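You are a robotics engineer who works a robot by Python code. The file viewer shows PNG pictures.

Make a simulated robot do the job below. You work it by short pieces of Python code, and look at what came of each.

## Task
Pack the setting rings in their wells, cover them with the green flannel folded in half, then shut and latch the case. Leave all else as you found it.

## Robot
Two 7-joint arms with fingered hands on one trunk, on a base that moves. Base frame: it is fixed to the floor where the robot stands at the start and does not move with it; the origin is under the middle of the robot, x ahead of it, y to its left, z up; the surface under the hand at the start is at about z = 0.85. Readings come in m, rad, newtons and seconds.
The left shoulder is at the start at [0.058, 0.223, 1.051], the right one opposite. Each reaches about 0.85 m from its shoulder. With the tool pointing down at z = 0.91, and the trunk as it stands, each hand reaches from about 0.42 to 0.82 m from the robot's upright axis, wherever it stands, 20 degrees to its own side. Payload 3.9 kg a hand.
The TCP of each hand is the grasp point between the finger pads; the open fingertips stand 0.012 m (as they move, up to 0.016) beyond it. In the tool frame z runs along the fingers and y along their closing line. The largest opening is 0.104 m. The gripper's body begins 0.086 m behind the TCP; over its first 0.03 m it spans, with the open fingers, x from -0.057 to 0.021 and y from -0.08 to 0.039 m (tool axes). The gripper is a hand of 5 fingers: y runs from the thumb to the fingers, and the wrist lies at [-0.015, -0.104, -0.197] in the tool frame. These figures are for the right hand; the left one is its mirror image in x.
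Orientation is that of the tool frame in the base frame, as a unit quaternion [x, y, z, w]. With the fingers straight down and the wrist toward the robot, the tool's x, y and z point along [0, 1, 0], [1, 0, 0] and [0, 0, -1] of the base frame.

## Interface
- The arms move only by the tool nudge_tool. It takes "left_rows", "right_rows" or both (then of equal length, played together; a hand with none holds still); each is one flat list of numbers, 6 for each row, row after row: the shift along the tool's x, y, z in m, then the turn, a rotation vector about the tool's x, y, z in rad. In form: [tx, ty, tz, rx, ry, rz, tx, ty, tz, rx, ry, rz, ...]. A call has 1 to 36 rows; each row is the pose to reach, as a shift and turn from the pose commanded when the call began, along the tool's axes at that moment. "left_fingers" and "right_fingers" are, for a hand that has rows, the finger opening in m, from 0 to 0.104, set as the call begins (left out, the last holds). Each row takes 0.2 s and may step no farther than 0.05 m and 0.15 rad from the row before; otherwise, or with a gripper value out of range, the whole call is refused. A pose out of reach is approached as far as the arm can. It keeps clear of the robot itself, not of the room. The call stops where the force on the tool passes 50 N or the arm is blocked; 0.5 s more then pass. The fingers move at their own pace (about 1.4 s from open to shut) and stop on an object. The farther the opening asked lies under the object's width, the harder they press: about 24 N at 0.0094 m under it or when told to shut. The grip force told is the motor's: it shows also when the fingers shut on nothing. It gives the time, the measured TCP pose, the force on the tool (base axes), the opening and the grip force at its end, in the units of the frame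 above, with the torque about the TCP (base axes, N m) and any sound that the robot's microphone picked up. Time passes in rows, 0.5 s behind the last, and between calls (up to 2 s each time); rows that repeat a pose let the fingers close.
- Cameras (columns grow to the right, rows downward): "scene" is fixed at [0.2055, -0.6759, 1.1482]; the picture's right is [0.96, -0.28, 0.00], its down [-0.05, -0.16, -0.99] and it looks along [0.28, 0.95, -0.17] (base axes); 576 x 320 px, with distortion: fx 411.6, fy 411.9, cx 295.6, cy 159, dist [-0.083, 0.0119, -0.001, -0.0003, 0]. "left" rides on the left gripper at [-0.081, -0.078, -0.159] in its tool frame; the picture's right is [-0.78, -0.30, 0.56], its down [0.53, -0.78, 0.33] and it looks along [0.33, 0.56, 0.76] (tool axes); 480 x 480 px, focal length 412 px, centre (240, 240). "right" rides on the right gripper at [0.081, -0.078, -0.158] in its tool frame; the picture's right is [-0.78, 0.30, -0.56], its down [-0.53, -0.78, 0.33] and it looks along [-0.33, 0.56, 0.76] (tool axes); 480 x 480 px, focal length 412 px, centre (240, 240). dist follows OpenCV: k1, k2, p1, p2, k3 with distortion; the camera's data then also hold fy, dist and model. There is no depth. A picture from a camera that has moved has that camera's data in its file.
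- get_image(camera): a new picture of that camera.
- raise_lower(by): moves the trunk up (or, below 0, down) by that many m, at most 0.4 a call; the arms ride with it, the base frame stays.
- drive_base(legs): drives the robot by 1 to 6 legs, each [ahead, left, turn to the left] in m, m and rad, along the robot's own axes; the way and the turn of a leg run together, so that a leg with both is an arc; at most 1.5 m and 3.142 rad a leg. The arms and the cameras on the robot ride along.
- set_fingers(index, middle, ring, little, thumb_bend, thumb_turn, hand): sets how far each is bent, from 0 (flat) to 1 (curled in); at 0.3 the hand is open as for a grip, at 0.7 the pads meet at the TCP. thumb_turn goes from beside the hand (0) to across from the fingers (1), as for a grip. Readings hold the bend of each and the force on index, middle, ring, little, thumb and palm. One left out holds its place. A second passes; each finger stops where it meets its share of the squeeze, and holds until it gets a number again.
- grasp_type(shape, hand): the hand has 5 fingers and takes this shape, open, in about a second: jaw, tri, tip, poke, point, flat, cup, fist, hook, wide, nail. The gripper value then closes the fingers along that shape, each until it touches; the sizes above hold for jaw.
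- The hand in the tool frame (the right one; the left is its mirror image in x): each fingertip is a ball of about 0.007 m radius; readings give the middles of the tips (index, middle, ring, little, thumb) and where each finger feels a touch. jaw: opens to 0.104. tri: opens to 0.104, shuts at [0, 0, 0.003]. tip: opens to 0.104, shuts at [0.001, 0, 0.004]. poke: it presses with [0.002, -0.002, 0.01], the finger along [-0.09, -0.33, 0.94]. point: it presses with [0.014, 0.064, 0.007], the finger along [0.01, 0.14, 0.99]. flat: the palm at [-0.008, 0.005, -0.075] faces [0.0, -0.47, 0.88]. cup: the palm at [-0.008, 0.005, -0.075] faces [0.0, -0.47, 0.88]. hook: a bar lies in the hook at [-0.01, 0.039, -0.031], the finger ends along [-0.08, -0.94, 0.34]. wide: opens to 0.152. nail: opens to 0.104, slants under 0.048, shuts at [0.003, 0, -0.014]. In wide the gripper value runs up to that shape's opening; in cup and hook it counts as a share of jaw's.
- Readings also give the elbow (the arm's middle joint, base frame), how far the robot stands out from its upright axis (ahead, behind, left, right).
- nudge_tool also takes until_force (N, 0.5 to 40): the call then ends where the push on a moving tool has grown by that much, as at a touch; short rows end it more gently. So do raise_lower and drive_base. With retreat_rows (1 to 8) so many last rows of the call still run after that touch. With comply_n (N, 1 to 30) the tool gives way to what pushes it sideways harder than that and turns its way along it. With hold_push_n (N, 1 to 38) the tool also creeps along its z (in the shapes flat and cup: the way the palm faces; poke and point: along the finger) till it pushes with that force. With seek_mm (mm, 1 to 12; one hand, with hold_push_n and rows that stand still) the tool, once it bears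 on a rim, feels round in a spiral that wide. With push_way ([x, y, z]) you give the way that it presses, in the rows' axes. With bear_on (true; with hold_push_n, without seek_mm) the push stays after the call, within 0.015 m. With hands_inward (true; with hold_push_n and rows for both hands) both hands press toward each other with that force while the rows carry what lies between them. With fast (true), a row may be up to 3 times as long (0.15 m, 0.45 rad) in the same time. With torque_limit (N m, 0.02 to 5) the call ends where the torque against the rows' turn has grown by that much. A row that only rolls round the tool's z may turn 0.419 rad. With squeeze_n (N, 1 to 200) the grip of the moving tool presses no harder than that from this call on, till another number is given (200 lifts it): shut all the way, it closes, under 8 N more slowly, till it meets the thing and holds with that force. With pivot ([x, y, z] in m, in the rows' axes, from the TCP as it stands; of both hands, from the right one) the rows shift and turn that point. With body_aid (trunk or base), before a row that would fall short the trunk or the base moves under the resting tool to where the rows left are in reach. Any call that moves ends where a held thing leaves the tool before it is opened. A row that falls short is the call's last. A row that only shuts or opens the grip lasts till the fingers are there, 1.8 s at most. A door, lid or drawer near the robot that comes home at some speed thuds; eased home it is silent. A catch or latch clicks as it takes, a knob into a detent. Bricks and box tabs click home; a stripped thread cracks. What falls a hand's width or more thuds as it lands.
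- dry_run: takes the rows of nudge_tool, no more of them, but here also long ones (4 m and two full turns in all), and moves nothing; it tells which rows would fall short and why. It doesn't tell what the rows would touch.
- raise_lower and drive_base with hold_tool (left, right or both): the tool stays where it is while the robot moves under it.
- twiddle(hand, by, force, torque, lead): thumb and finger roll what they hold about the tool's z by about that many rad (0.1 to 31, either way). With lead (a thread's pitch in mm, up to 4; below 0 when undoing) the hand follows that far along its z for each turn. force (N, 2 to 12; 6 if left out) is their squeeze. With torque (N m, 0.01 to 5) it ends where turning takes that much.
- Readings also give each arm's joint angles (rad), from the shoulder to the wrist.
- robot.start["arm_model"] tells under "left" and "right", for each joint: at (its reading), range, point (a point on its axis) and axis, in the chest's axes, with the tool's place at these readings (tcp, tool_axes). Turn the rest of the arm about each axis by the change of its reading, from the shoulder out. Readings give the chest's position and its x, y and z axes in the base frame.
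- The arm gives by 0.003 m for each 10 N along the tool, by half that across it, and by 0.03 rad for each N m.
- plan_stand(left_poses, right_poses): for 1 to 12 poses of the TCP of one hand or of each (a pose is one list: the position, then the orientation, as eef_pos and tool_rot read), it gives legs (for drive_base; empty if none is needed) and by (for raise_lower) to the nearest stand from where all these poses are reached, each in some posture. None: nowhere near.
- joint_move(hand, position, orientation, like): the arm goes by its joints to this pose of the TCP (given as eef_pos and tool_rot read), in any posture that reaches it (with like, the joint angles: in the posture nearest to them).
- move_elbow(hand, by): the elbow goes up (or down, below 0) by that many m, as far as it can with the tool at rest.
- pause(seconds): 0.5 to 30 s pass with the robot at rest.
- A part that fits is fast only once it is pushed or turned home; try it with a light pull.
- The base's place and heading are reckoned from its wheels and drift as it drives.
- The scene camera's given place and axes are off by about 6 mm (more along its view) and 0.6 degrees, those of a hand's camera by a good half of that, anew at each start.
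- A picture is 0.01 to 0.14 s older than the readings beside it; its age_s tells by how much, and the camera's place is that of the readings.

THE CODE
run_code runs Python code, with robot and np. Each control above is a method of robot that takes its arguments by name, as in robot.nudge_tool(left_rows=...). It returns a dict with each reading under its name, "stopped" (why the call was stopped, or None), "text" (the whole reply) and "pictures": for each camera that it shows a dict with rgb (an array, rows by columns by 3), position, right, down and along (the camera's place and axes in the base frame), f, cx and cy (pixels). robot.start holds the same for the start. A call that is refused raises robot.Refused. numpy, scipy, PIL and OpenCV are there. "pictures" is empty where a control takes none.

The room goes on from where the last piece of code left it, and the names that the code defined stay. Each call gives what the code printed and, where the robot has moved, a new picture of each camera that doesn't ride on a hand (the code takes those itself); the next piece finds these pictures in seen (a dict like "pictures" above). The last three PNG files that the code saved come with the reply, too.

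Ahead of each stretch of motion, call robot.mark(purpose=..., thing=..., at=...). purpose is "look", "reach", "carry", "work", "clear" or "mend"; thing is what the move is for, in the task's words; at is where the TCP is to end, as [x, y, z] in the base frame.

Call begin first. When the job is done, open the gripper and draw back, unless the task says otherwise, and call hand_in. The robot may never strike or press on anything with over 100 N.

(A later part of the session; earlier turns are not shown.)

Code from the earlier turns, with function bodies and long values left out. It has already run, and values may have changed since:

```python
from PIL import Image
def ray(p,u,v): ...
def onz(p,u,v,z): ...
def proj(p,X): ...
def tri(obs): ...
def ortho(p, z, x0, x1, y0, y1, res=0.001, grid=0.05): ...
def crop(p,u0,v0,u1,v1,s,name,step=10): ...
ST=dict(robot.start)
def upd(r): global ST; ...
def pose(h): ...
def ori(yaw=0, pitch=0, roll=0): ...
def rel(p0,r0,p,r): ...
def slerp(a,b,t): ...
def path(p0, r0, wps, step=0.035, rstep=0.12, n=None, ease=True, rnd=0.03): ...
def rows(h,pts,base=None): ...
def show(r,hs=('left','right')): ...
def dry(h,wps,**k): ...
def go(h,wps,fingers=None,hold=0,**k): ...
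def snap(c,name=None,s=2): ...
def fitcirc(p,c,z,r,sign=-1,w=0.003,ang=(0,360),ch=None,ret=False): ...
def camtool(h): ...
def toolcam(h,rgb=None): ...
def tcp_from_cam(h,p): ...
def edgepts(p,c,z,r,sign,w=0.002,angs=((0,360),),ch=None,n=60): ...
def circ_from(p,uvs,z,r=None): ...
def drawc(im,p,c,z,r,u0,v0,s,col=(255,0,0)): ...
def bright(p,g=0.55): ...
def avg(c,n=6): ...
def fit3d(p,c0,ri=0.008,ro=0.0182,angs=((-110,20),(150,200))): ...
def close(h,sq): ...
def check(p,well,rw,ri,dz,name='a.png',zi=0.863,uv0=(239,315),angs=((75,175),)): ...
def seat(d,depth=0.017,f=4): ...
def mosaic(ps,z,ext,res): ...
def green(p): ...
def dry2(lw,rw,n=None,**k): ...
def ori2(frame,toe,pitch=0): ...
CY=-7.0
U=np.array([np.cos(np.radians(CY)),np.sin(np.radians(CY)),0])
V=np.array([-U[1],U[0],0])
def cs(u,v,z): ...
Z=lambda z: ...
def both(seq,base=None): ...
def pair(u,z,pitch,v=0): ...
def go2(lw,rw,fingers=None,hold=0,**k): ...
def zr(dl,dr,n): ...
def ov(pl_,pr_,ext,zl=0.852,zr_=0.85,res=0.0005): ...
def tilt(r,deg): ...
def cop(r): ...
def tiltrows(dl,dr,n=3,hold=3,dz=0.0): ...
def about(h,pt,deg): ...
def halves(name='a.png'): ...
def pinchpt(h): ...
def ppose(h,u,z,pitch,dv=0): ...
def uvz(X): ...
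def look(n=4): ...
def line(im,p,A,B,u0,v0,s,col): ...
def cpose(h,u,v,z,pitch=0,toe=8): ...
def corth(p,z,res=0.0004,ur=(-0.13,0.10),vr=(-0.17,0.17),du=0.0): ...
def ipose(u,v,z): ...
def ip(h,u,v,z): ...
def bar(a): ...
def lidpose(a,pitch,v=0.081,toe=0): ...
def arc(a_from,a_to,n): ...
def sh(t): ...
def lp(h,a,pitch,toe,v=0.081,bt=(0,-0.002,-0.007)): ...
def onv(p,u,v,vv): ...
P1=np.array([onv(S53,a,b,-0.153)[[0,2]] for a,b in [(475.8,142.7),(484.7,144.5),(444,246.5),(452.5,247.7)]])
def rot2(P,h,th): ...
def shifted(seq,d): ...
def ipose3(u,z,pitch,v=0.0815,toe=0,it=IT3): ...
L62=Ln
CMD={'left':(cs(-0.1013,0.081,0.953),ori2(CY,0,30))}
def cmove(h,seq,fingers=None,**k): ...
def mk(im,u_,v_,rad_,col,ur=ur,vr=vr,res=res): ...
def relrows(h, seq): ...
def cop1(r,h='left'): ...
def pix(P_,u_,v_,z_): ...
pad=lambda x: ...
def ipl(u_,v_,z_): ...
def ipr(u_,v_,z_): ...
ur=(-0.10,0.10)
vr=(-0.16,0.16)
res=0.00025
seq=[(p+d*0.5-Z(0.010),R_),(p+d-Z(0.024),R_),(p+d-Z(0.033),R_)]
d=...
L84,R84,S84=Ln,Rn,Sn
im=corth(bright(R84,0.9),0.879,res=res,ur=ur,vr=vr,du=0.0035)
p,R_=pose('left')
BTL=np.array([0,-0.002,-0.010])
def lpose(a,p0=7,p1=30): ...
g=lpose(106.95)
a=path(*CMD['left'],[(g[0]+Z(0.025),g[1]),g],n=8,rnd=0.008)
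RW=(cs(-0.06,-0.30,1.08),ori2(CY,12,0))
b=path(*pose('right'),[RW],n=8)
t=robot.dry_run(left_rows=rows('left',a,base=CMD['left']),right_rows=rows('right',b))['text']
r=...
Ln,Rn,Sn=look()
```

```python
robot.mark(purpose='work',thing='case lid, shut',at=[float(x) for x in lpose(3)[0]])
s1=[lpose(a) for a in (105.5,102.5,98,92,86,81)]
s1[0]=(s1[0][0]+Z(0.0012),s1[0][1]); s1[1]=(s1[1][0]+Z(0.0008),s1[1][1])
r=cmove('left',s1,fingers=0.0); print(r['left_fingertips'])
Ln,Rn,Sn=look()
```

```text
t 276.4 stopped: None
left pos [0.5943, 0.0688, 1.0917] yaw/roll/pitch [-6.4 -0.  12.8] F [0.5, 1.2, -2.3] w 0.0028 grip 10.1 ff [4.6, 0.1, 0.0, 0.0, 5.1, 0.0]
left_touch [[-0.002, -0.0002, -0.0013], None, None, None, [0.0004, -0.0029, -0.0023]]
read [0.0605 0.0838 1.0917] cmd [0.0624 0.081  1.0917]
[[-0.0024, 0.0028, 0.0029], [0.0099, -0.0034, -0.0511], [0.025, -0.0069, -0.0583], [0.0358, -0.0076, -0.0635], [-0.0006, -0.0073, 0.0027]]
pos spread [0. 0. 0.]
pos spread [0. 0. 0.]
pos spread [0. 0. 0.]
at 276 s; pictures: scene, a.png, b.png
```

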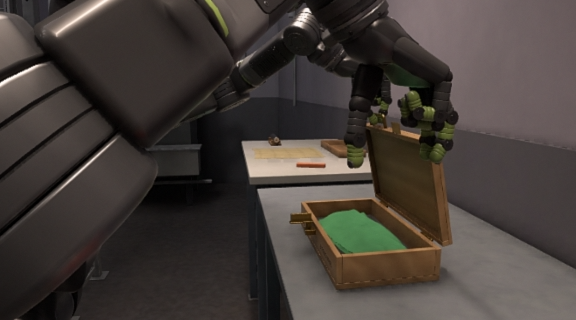

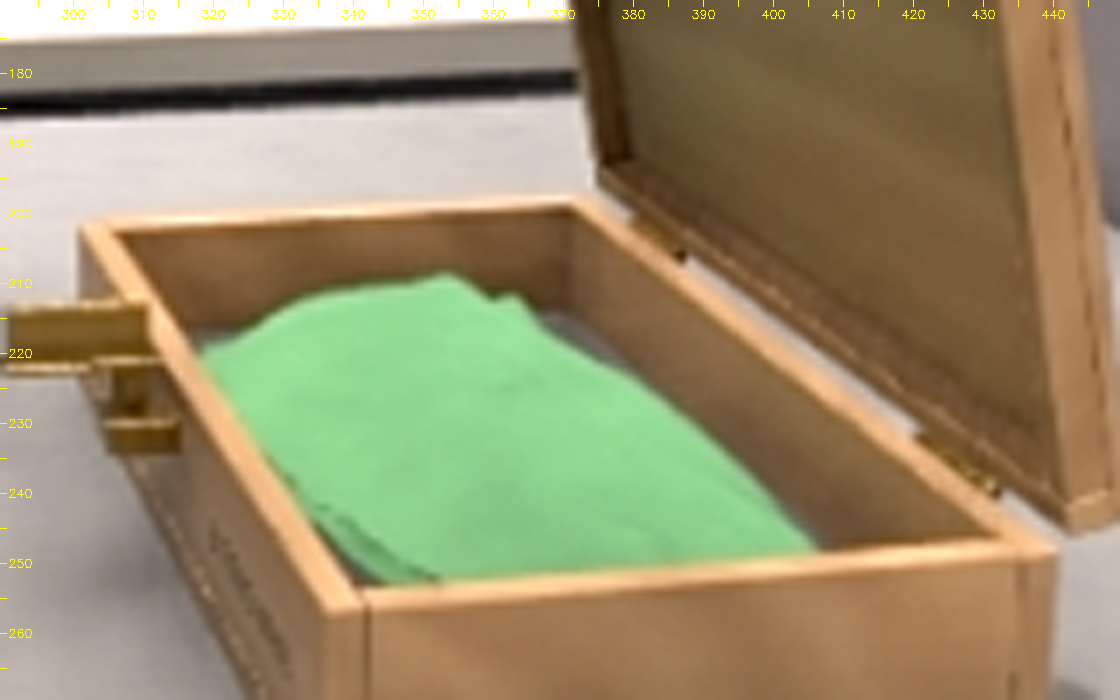

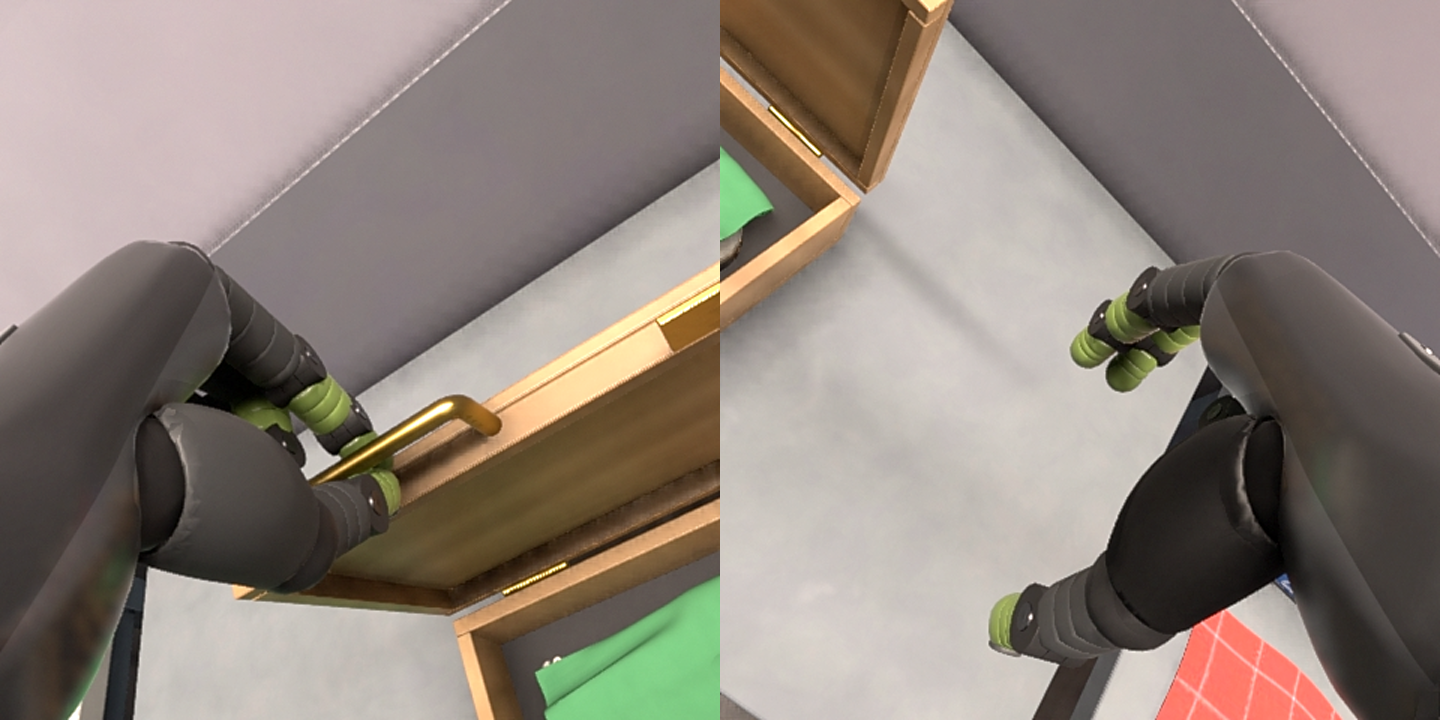

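```python
s2=[lpose(a) for a in (77,71,63.5,55.5,47.5,39.5,32,25,19,14,10.5,8,6.2,4.9,3.9,3.1)]
r=cmove('left',s2); print(r['left_fingertips'])
Ln,Rn,Sn=look()
crop(bright(Sn,0.8),270,150,470,300,6,'a.png',step=10)
```

```text
t 279.6 stopped: stopped in row 14 (left hand): the held thing left the tool; the commanded pose is now the measured one
left pos [0.4357, 0.0839, 0.9255] yaw/roll/pitch [-6.8  0.2 28.5] F [-1.3, 1.0, -1.0] w 0.0013 grip 10.1 ff [0.0, 0.1, 0.0, 0.0, 0.0, 0.0]
read [-0.0987  0.0795  0.9255] cmd [0.0624 0.081  1.0917]
[[-0.004, 0.0008, 0.003], [0.0089, -0.0017, -0.0586], [0.0254, -0.0042, -0.0651], [0.0377, -0.006, -0.0699], [0.0007, -0.0056, 0.0024]]
pos spread [0. 0. 0.]
pos spread [0. 0. 0.]
pos spread [0. 0. 0.]
at 280 s; pictures: scene, b.png, a.png
```

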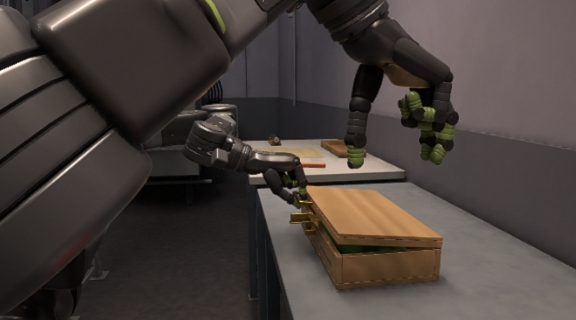

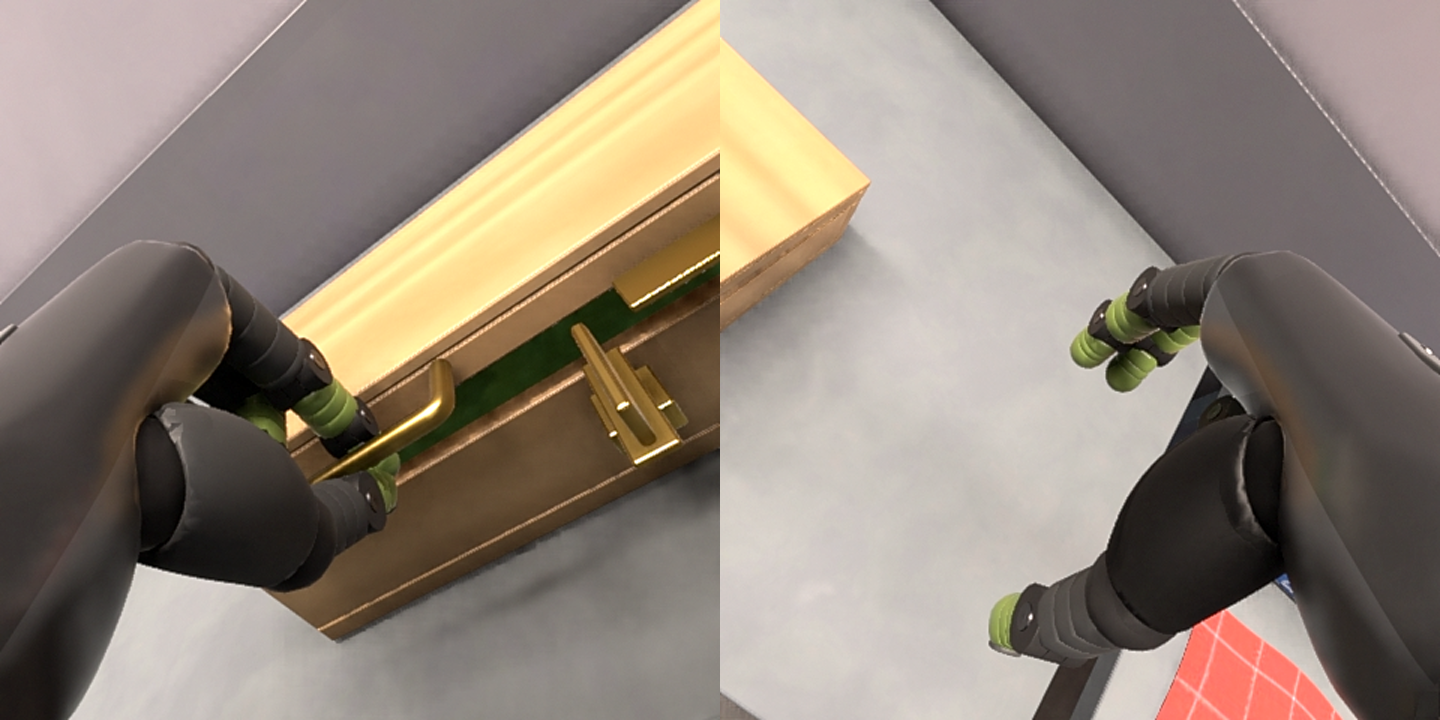

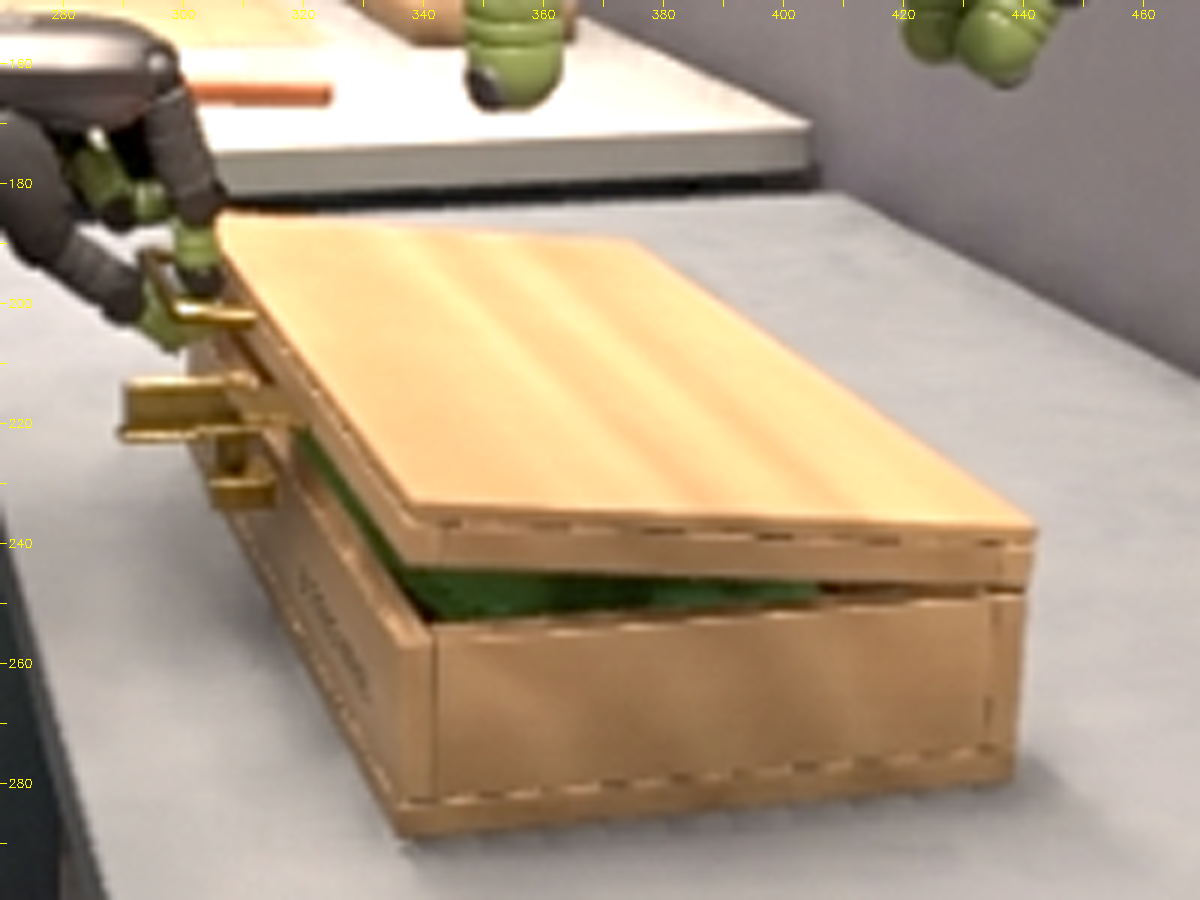

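```python
p,R_=pose('left'); R30_=ori2(CY,0,30)
seq=[(p-0.0022*k*U-Z(0.0195*k),slerp(R_,R30_,k)) for k in (0.2,0.42,0.62,0.78,0.9,1.0)]
r=upd(robot.nudge_tool(left_rows=rows('left',seq),until_force=5)); show(r,('left',)); print(uvz(pose('left')[0]),r['left_fingertips'])
Ln,Rn,Sn=look()
crop(bright(Sn,0.8),270,150,470,300,6,'a.png',step=10)
crop(bright(Sn,0.7),265,165,335,240,14,'c.png',step=5)
```

```text
t 281.3 stopped: None
left pos [0.4349, 0.0848, 0.9081] yaw/roll/pitch [-6.8  0.2 30. ] F [-1.1, 0.0, 0.0] w 0.0013 grip 10.3 ff [0.0, 0.1, 0.0, 0.0, 0.1, 0.1]
[-0.0996  0.0803  0.9081] [[-0.004, 0.0008, 0.003], [0.0089, -0.0017, -0.0586], [0.0254, -0.0042, -0.0651], [0.0377, -0.006, -0.0699], [0.0007, -0.0056, 0.0024]]
pos spread [0. 0. 0.]
pos spread [0. 0. 0.]
pos spread [0. 0. 0.]
at 281 s; pictures: scene, b.png, a.png, c.png
```

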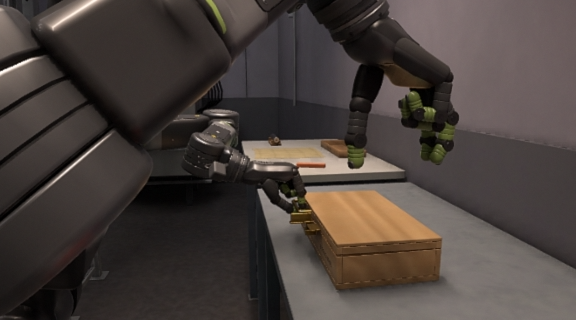

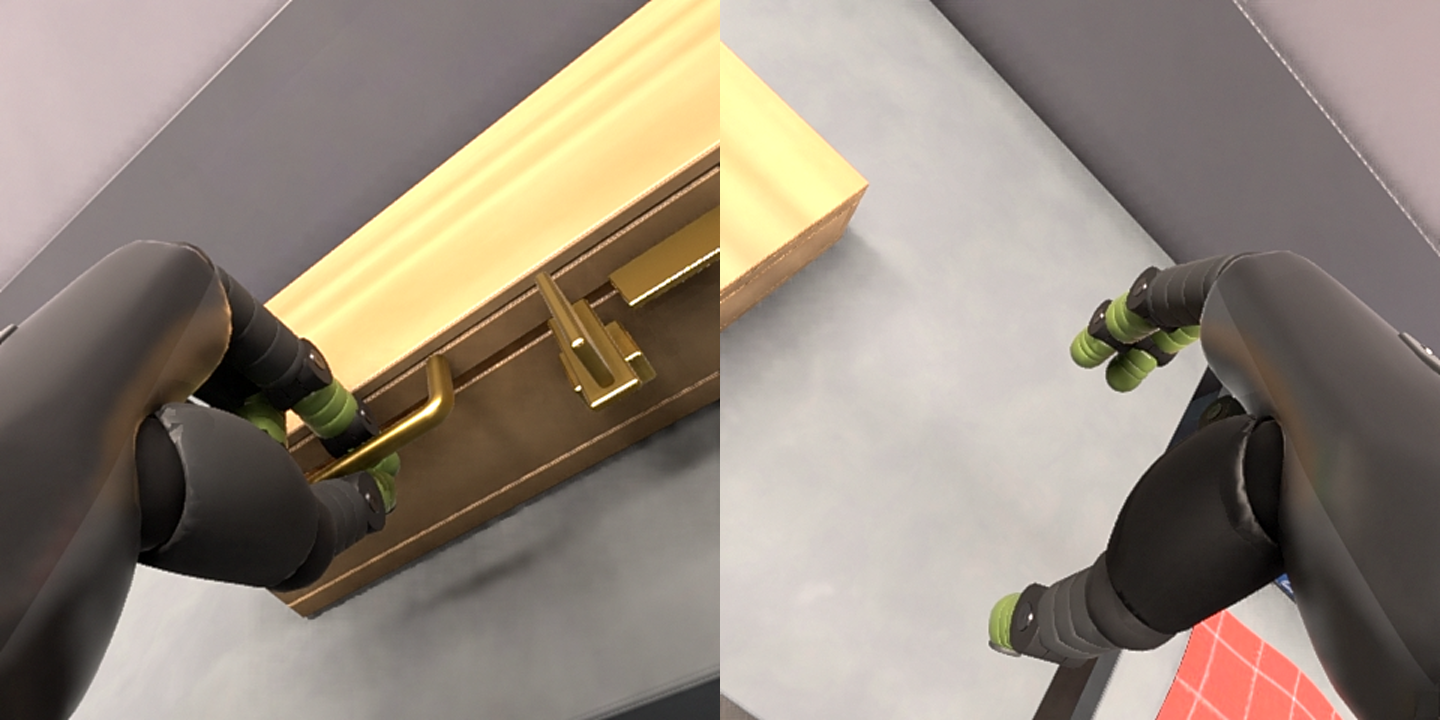

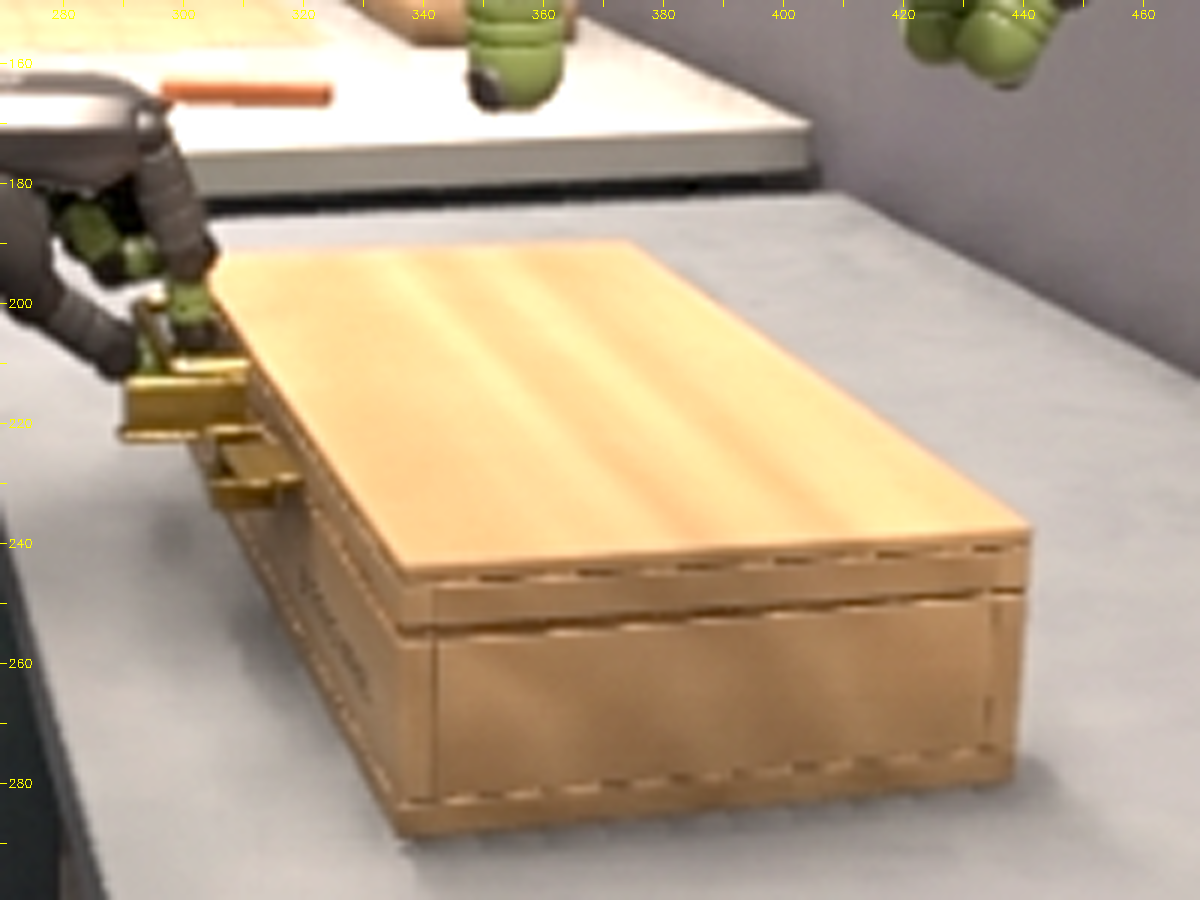

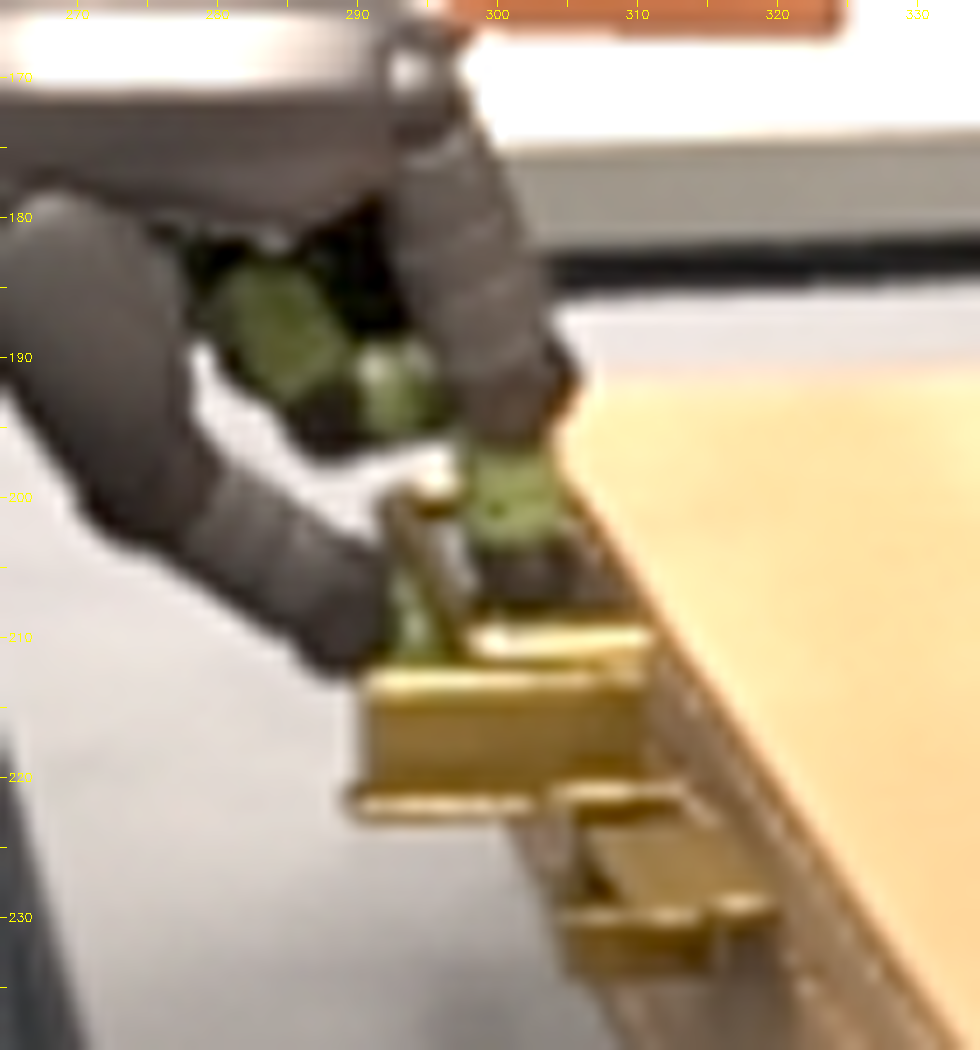

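```python
p,R_=pose('left')
robot.mark(purpose='clear',thing='case lid handle',at=[float(x) for x in p+Z(0.04)-0.009*U])
r=upd(robot.nudge_tool(left_rows=rows('left',[(p-0.0035*U-Z(0.001),R_),(p-0.0055*U-Z(0.001),R_)]),left_fingers=0.007)); show(r,('left',)); print(uvz(pose('left')[0]),r['left_fingertips'][0],r['left_fingertips'][4])
p,R_=pose('left')
r=upd(robot.nudge_tool(left_rows=rows('left',[(p-0.0035*U+Z(0.001),R_)]*2),left_fingers=0.015)); show(r,('left',)); print(uvz(pose('left')[0]),r['left_fingertips'][0],r['left_fingertips'][4])
Ln,Rn,Sn=look()
crop(bright(Sn,0.7),265,165,335,240,14,'a.png',step=5)
```

```text
t 282.2 stopped: None
left pos [0.4299, 0.0835, 0.9073] yaw/roll/pitch [-6.8  0.2 30. ] F [-0.1, -0.7, 1.0] w 0.0075 grip 0.1 ff [0.1, 0.0, 0.1, 0.0, 0.1, 0.0]
[-0.1044  0.0784  0.9073] [-0.0009, 0.0099, 0.0041] [0.0003, -0.011, 0.0028]
t 283.0 stopped: None
left pos [0.4263, 0.0849, 0.9091] yaw/roll/pitch [-6.8  0.2 30. ] F [0.3, 0.0, -0.2] w 0.0155 grip 0.0 ff [0.1, 0.0, 0.0, 0.1, 0.0, 0.0]
[-0.1082  0.0793  0.9091] [-0.001, 0.014, 0.0038] [-0.0008, -0.0153, 0.0026]
pos spread [0. 0. 0.]
pos spread [0. 0. 0.]
pos spread [0. 0. 0.]
at 283 s; pictures: scene, b.png, a.png
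```

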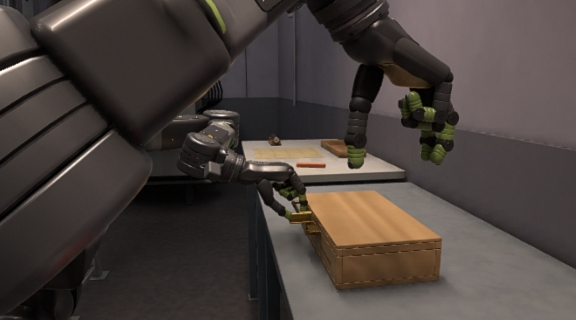

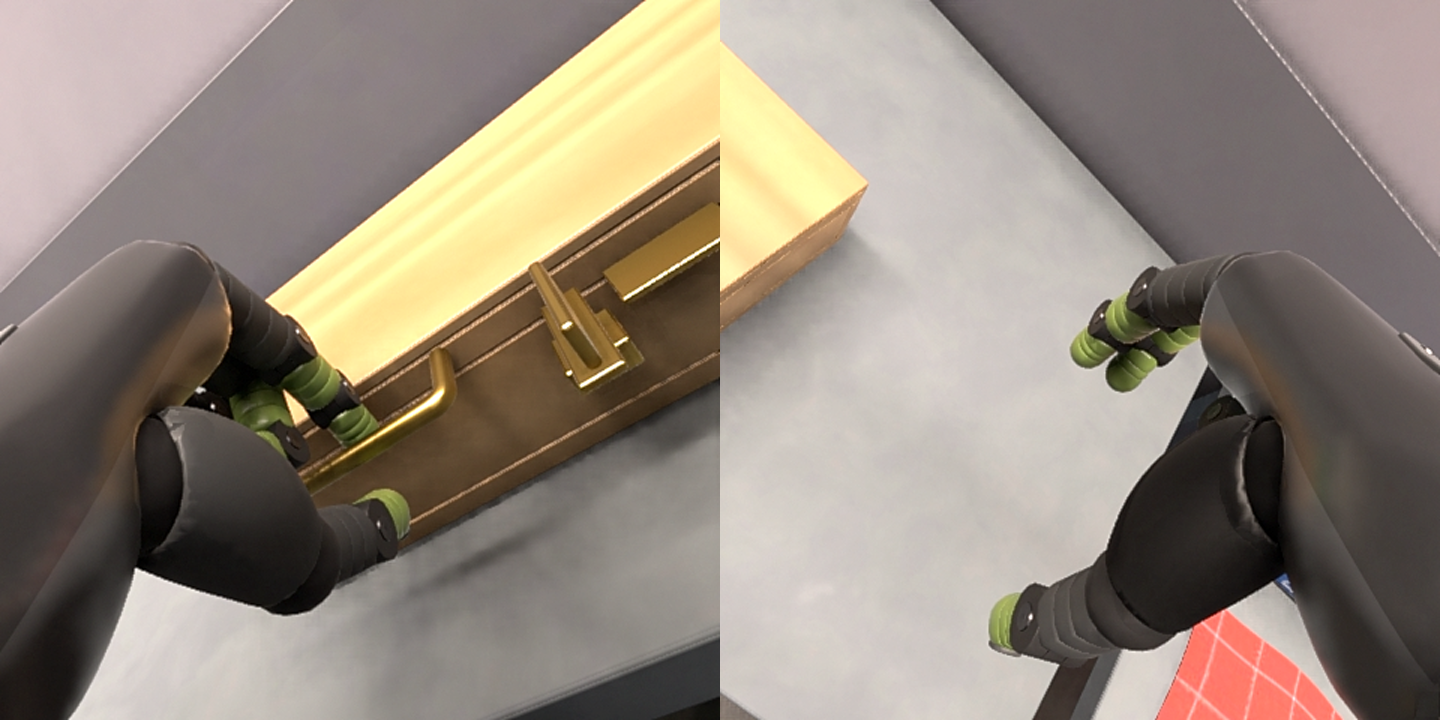

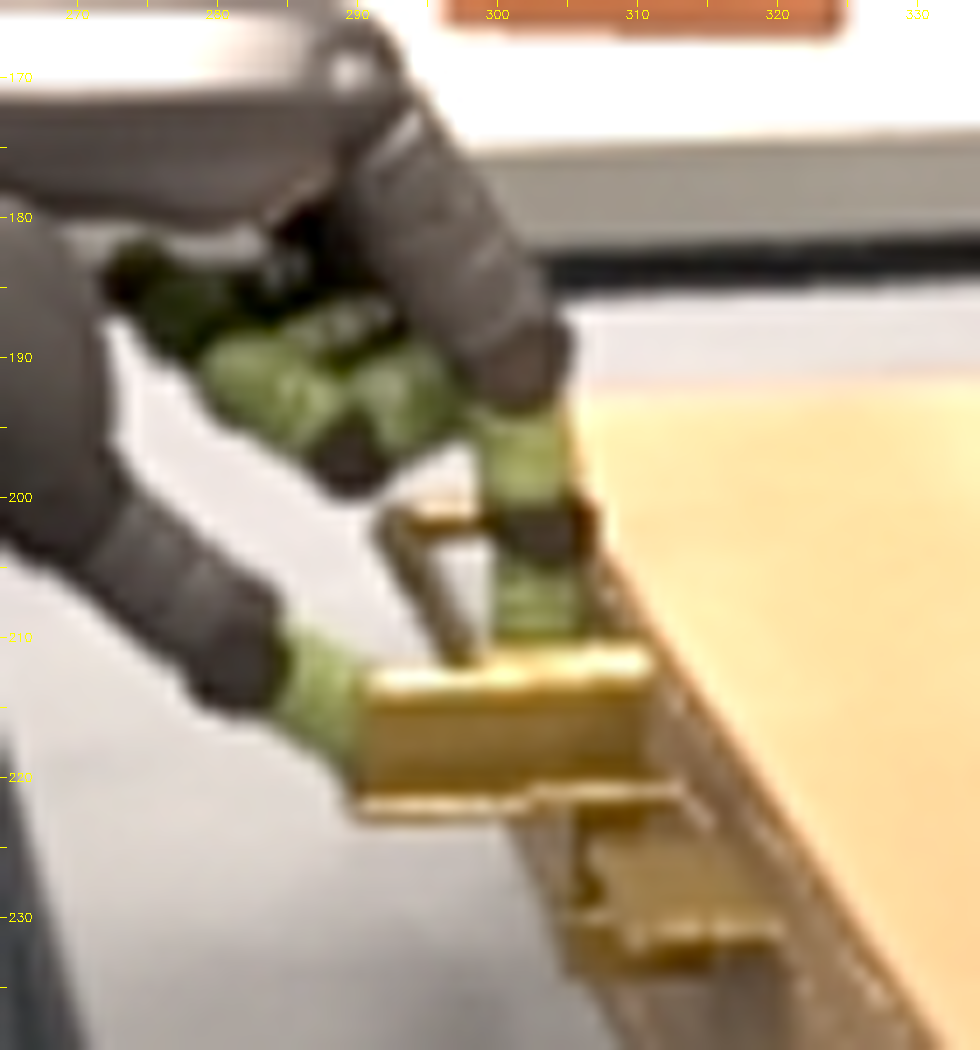

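```python
Ln=avg('left',4); Sn=avg('scene',10); L85,S85=Ln,Sn
im1=crop(bright(Ln),340,160,450,275,9,'a.png',step=10)
crop(bright(Sn,0.7),283,203,328,240,24,'b.png',step=5)
for nm,a62,a85,sc in (('fin top rear',(409,242),(536/1.5,264/1.5),(310.8,212.3)),('fin top front',(440.5,294),(568/1.5,325/1.5),(290.8,213.0)),('bar front right',(474.5,315.5),(623/1.5,363/1.5),(289.6,222)),('tab left front',(466.5,267.5),(625/1.5,299/1.5),None)):
    X=tri([(L62,*a62),(L85,*a85)]); s=f'{nm}: LL {uvz(X[0])} {X[1]}'
    if sc: X=tri([(L85,*a85),(S85,*sc)]); s+=f' LS {uvz(X[0])} {X[1]}'
    print(s)
print(uvz(tcp_from_cam('left',L85)[0]))
```

```text
pos spread [0. 0. 0.]
pos spread [0. 0. 0.]
fin top rear: LL [-0.0845  0.003   0.9235] [0.0002, 0.0002] LS [-0.0906  0.0029  0.9282] [0.0016, 0.0016]
fin top front: LL [-0.1253  0.0037  0.9251] [0.0002, 0.0002] LS [-0.1274  0.0036  0.9285] [0.0017, 0.0017]
bar front right: LL [-0.1276 -0.0018  0.9095] [0.0, 0.0] LS [-0.1305 -0.0016  0.9136] [0.0016, 0.0016]
tab left front: LL [-0.0986 -0.0111  0.906 ] [0.0003, 0.0003]
[-0.1087  0.0775  0.9083]
at 283 s; pictures: a.png, b.png
```

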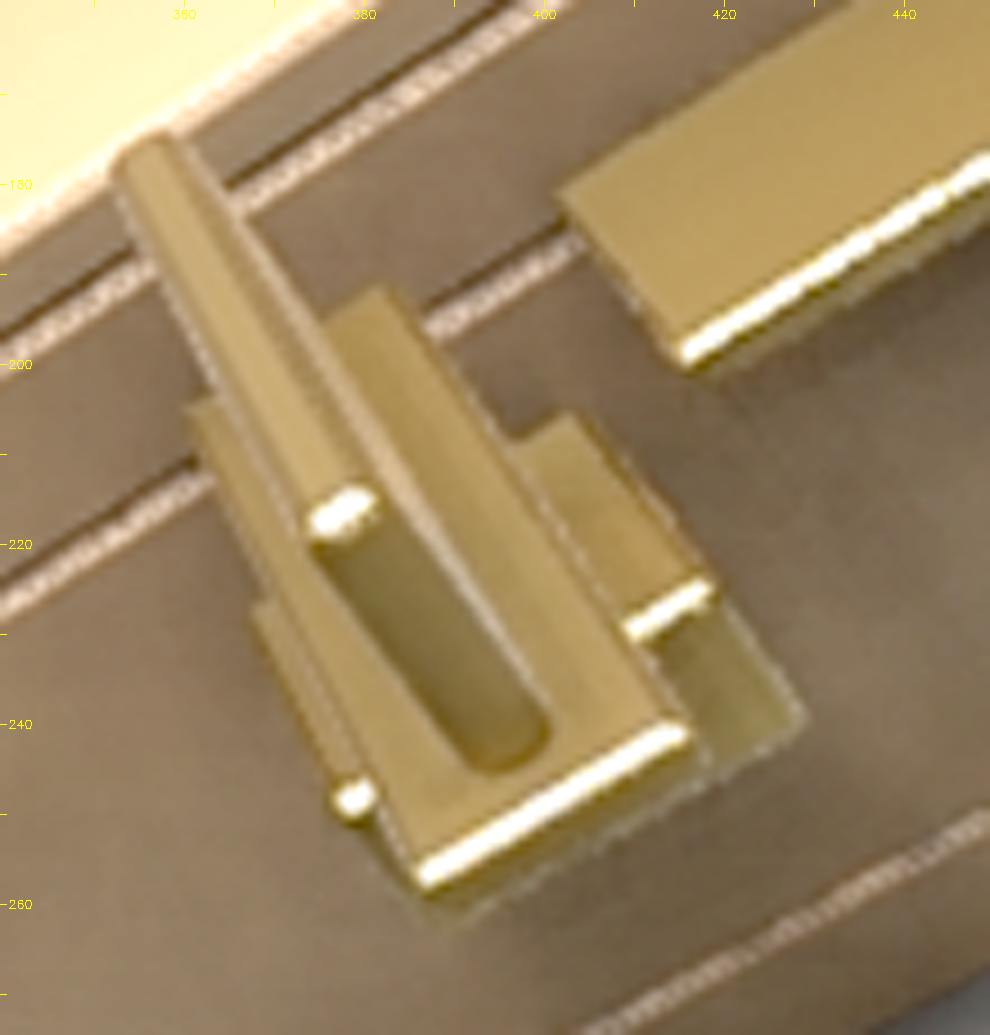

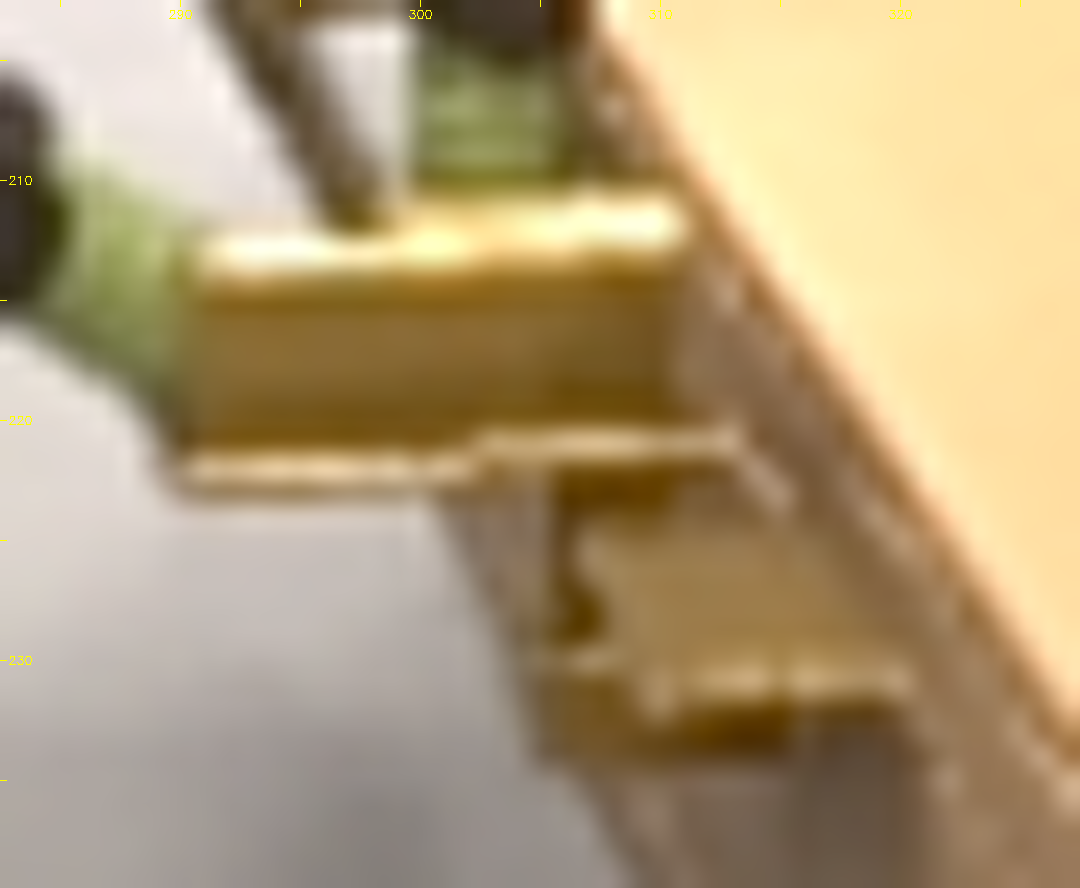

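```python
itS=onv(S85,302.9,209.2,0.079); print('index, scene terms',itS,'pivot',onv(S85,307.8,224,0.003),'fin top',onv(S85,300,212.6,0.003),'bar top',onv(S85,295,221.6,-0.002))
R30_=ori2(CY,0,30); IT15=np.array([-0.001,0.014,0.0038])
CMD['left']=(cs(*itS)-R30_.apply(IT15),R30_)
p0=CMD['left'][0]
s0=[(p0-0.0012*U+Z(0.002),R30_),(p0-0.0014*U+Z(0.010),R30_),(p0-0.0016*U+Z(0.021),R30_),(p0-0.004*U-0.003*V+Z(0.031),R30_)]
PV=np.array([-0.094,0.0035]); IT25=np.array([-0.001,0.014,0.0038])
def il(u_,v_,z_,toe=-10,pitch=28):
    Rr=ori2(CY,toe,pitch); return (cs(u_,v_,z_)-Rr.apply(IT25),Rr)
def lat(th,rho=0.023,z_=0.9235):
    a_=np.radians(th); c_=PV+rho*np.array([-np.cos(a_),-np.sin(a_)])+0.0085*np.array([-np.sin(a_),np.cos(a_)]); return il(c_[0],c_[1],z_)
s1=[il(-0.105,0.057,0.950,-3,29.5),il(-0.114,0.035,0.946,-7,28.7),il(-0.117,0.024,0.935),il(-0.117,0.021,0.926),il(-0.117,0.019,0.9235)]
s2=[lat(x) for x in np.linspace(0,92,10)]
t=robot.dry_run(left_rows=rows('left',s0+s1+s2,base=CMD['left']))['text']; print(sh(t))
if 'fall short' not in t:
    robot.mark(purpose='reach',thing='case latch',at=[float(x) for x in s1[-1][0]])
    r=cmove('left',s0+s1)
    Ln,Rn,Sn=look(); L86,S86=Ln,Sn
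    crop(bright(Sn,0.7),265,180,335,240,14,'a.png',step=5)
```

```text
index, scene terms [-0.0905  0.079   0.9134] pivot [-0.0953  0.003   0.9078] fin top [-0.1098  0.003   0.9301] bar top [-0.1198 -0.002   0.9153]
every row is in reach
t 285.0 stopped: None
left pos [0.3926, 0.0326, 0.9195] yaw/roll/pitch [-16.    4.5  27.8] F [0.8, -0.3, -0.5] w 0.0156 grip 0.0 ff [0.0, 0.0, 0.0, 0.1, 0.0, 0.0]
read [-0.1352  0.0233  0.9195] cmd [-0.1308  0.0224  0.9205]
pos spread [0. 0. 0.]
pos spread [0. 0. 0.]
pos spread [0. 0. 0.]
at 285 s; pictures: scene, b.png, a.png
```

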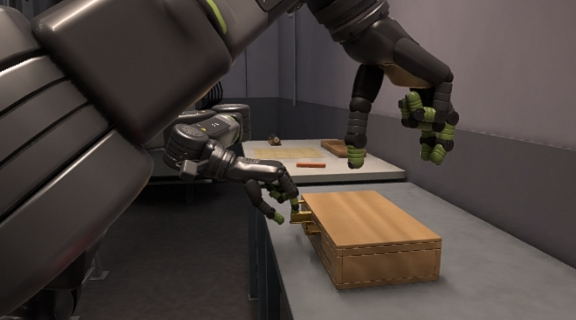

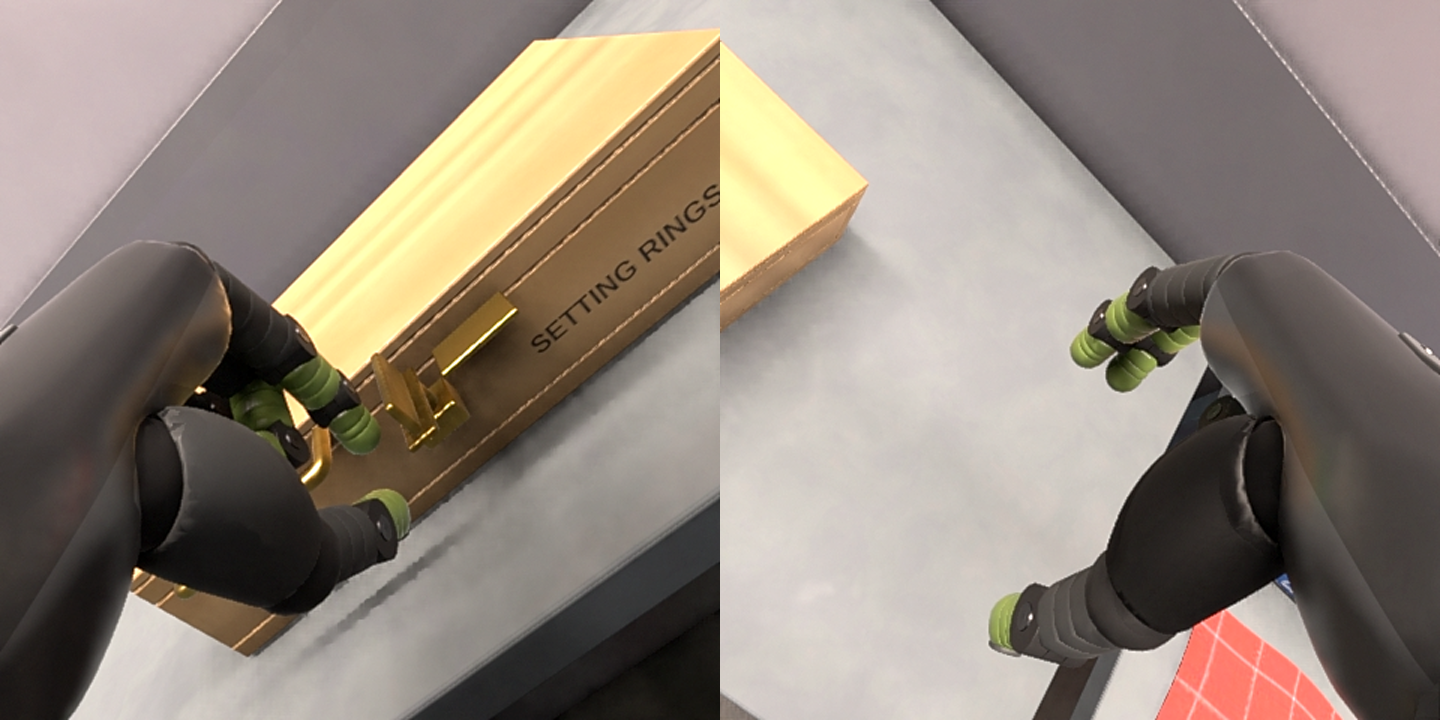

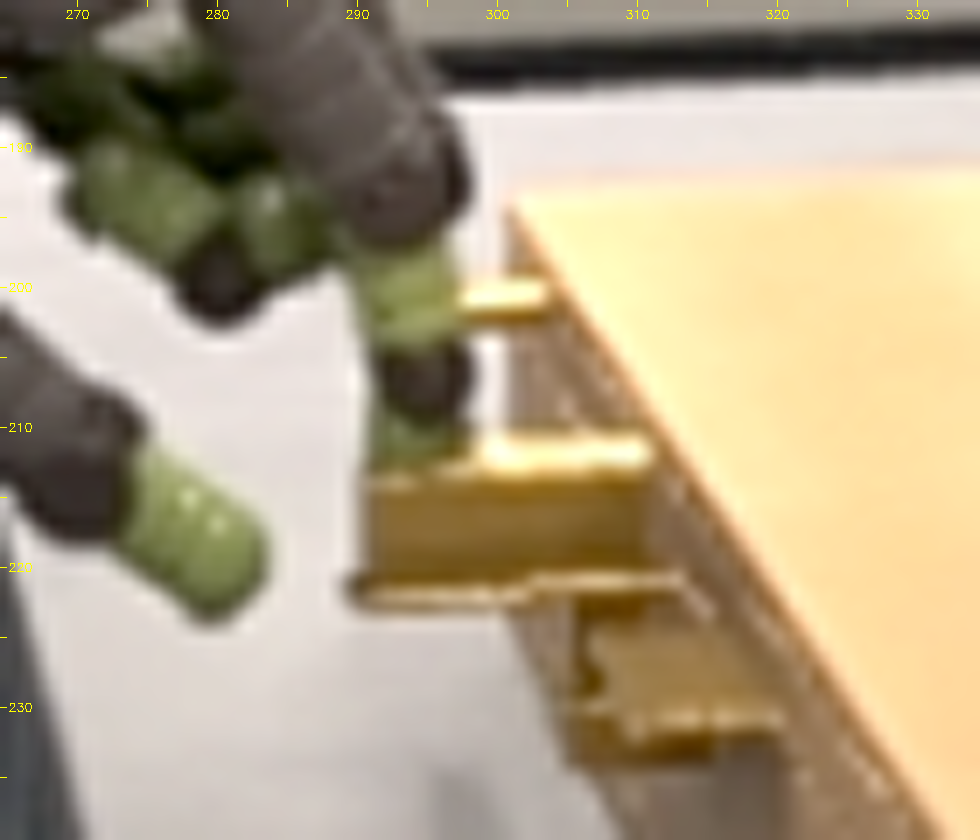

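```python
PV=np.array([-0.0948,0.0035])
s2=[lat(x,rho=0.022) for x in np.linspace(0,90,10)]
robot.mark(purpose='work',thing='case latch',at=[float(x) for x in s2[-1][0]])
r=cmove('left',s2,until_force=10); print(r['left_fingertips'][0])
Ln,Rn,Sn=look(); L87,S87=Ln,Sn
crop(bright(Sn,0.7),275,185,345,245,14,'a.png',step=5)
crop(bright(Ln),160,200,340,380,6,'c.png',step=10)
```

```text
t 287.6 stopped: None
left pos [0.4, -0.0079, 0.9184] yaw/roll/pitch [-16.    4.5  27.8] F [-1.3, 0.5, 0.2] w 0.0172 grip 0.0 ff [0.7, 0.0, 0.0, 0.1, 0.0, 0.1]
left_touch [[-0.0032, 0.0211, 0.0053], None, None, None, None]
read [-0.123  -0.016   0.9184] cmd [-0.1171 -0.0151  0.9205]
[-0.0011, 0.0143, 0.0026]
pos spread [0. 0. 0.]
pos spread [0. 0. 0.]
pos spread [0. 0. 0.]
at 288 s; pictures: scene, b.png, a.png, c.png
```

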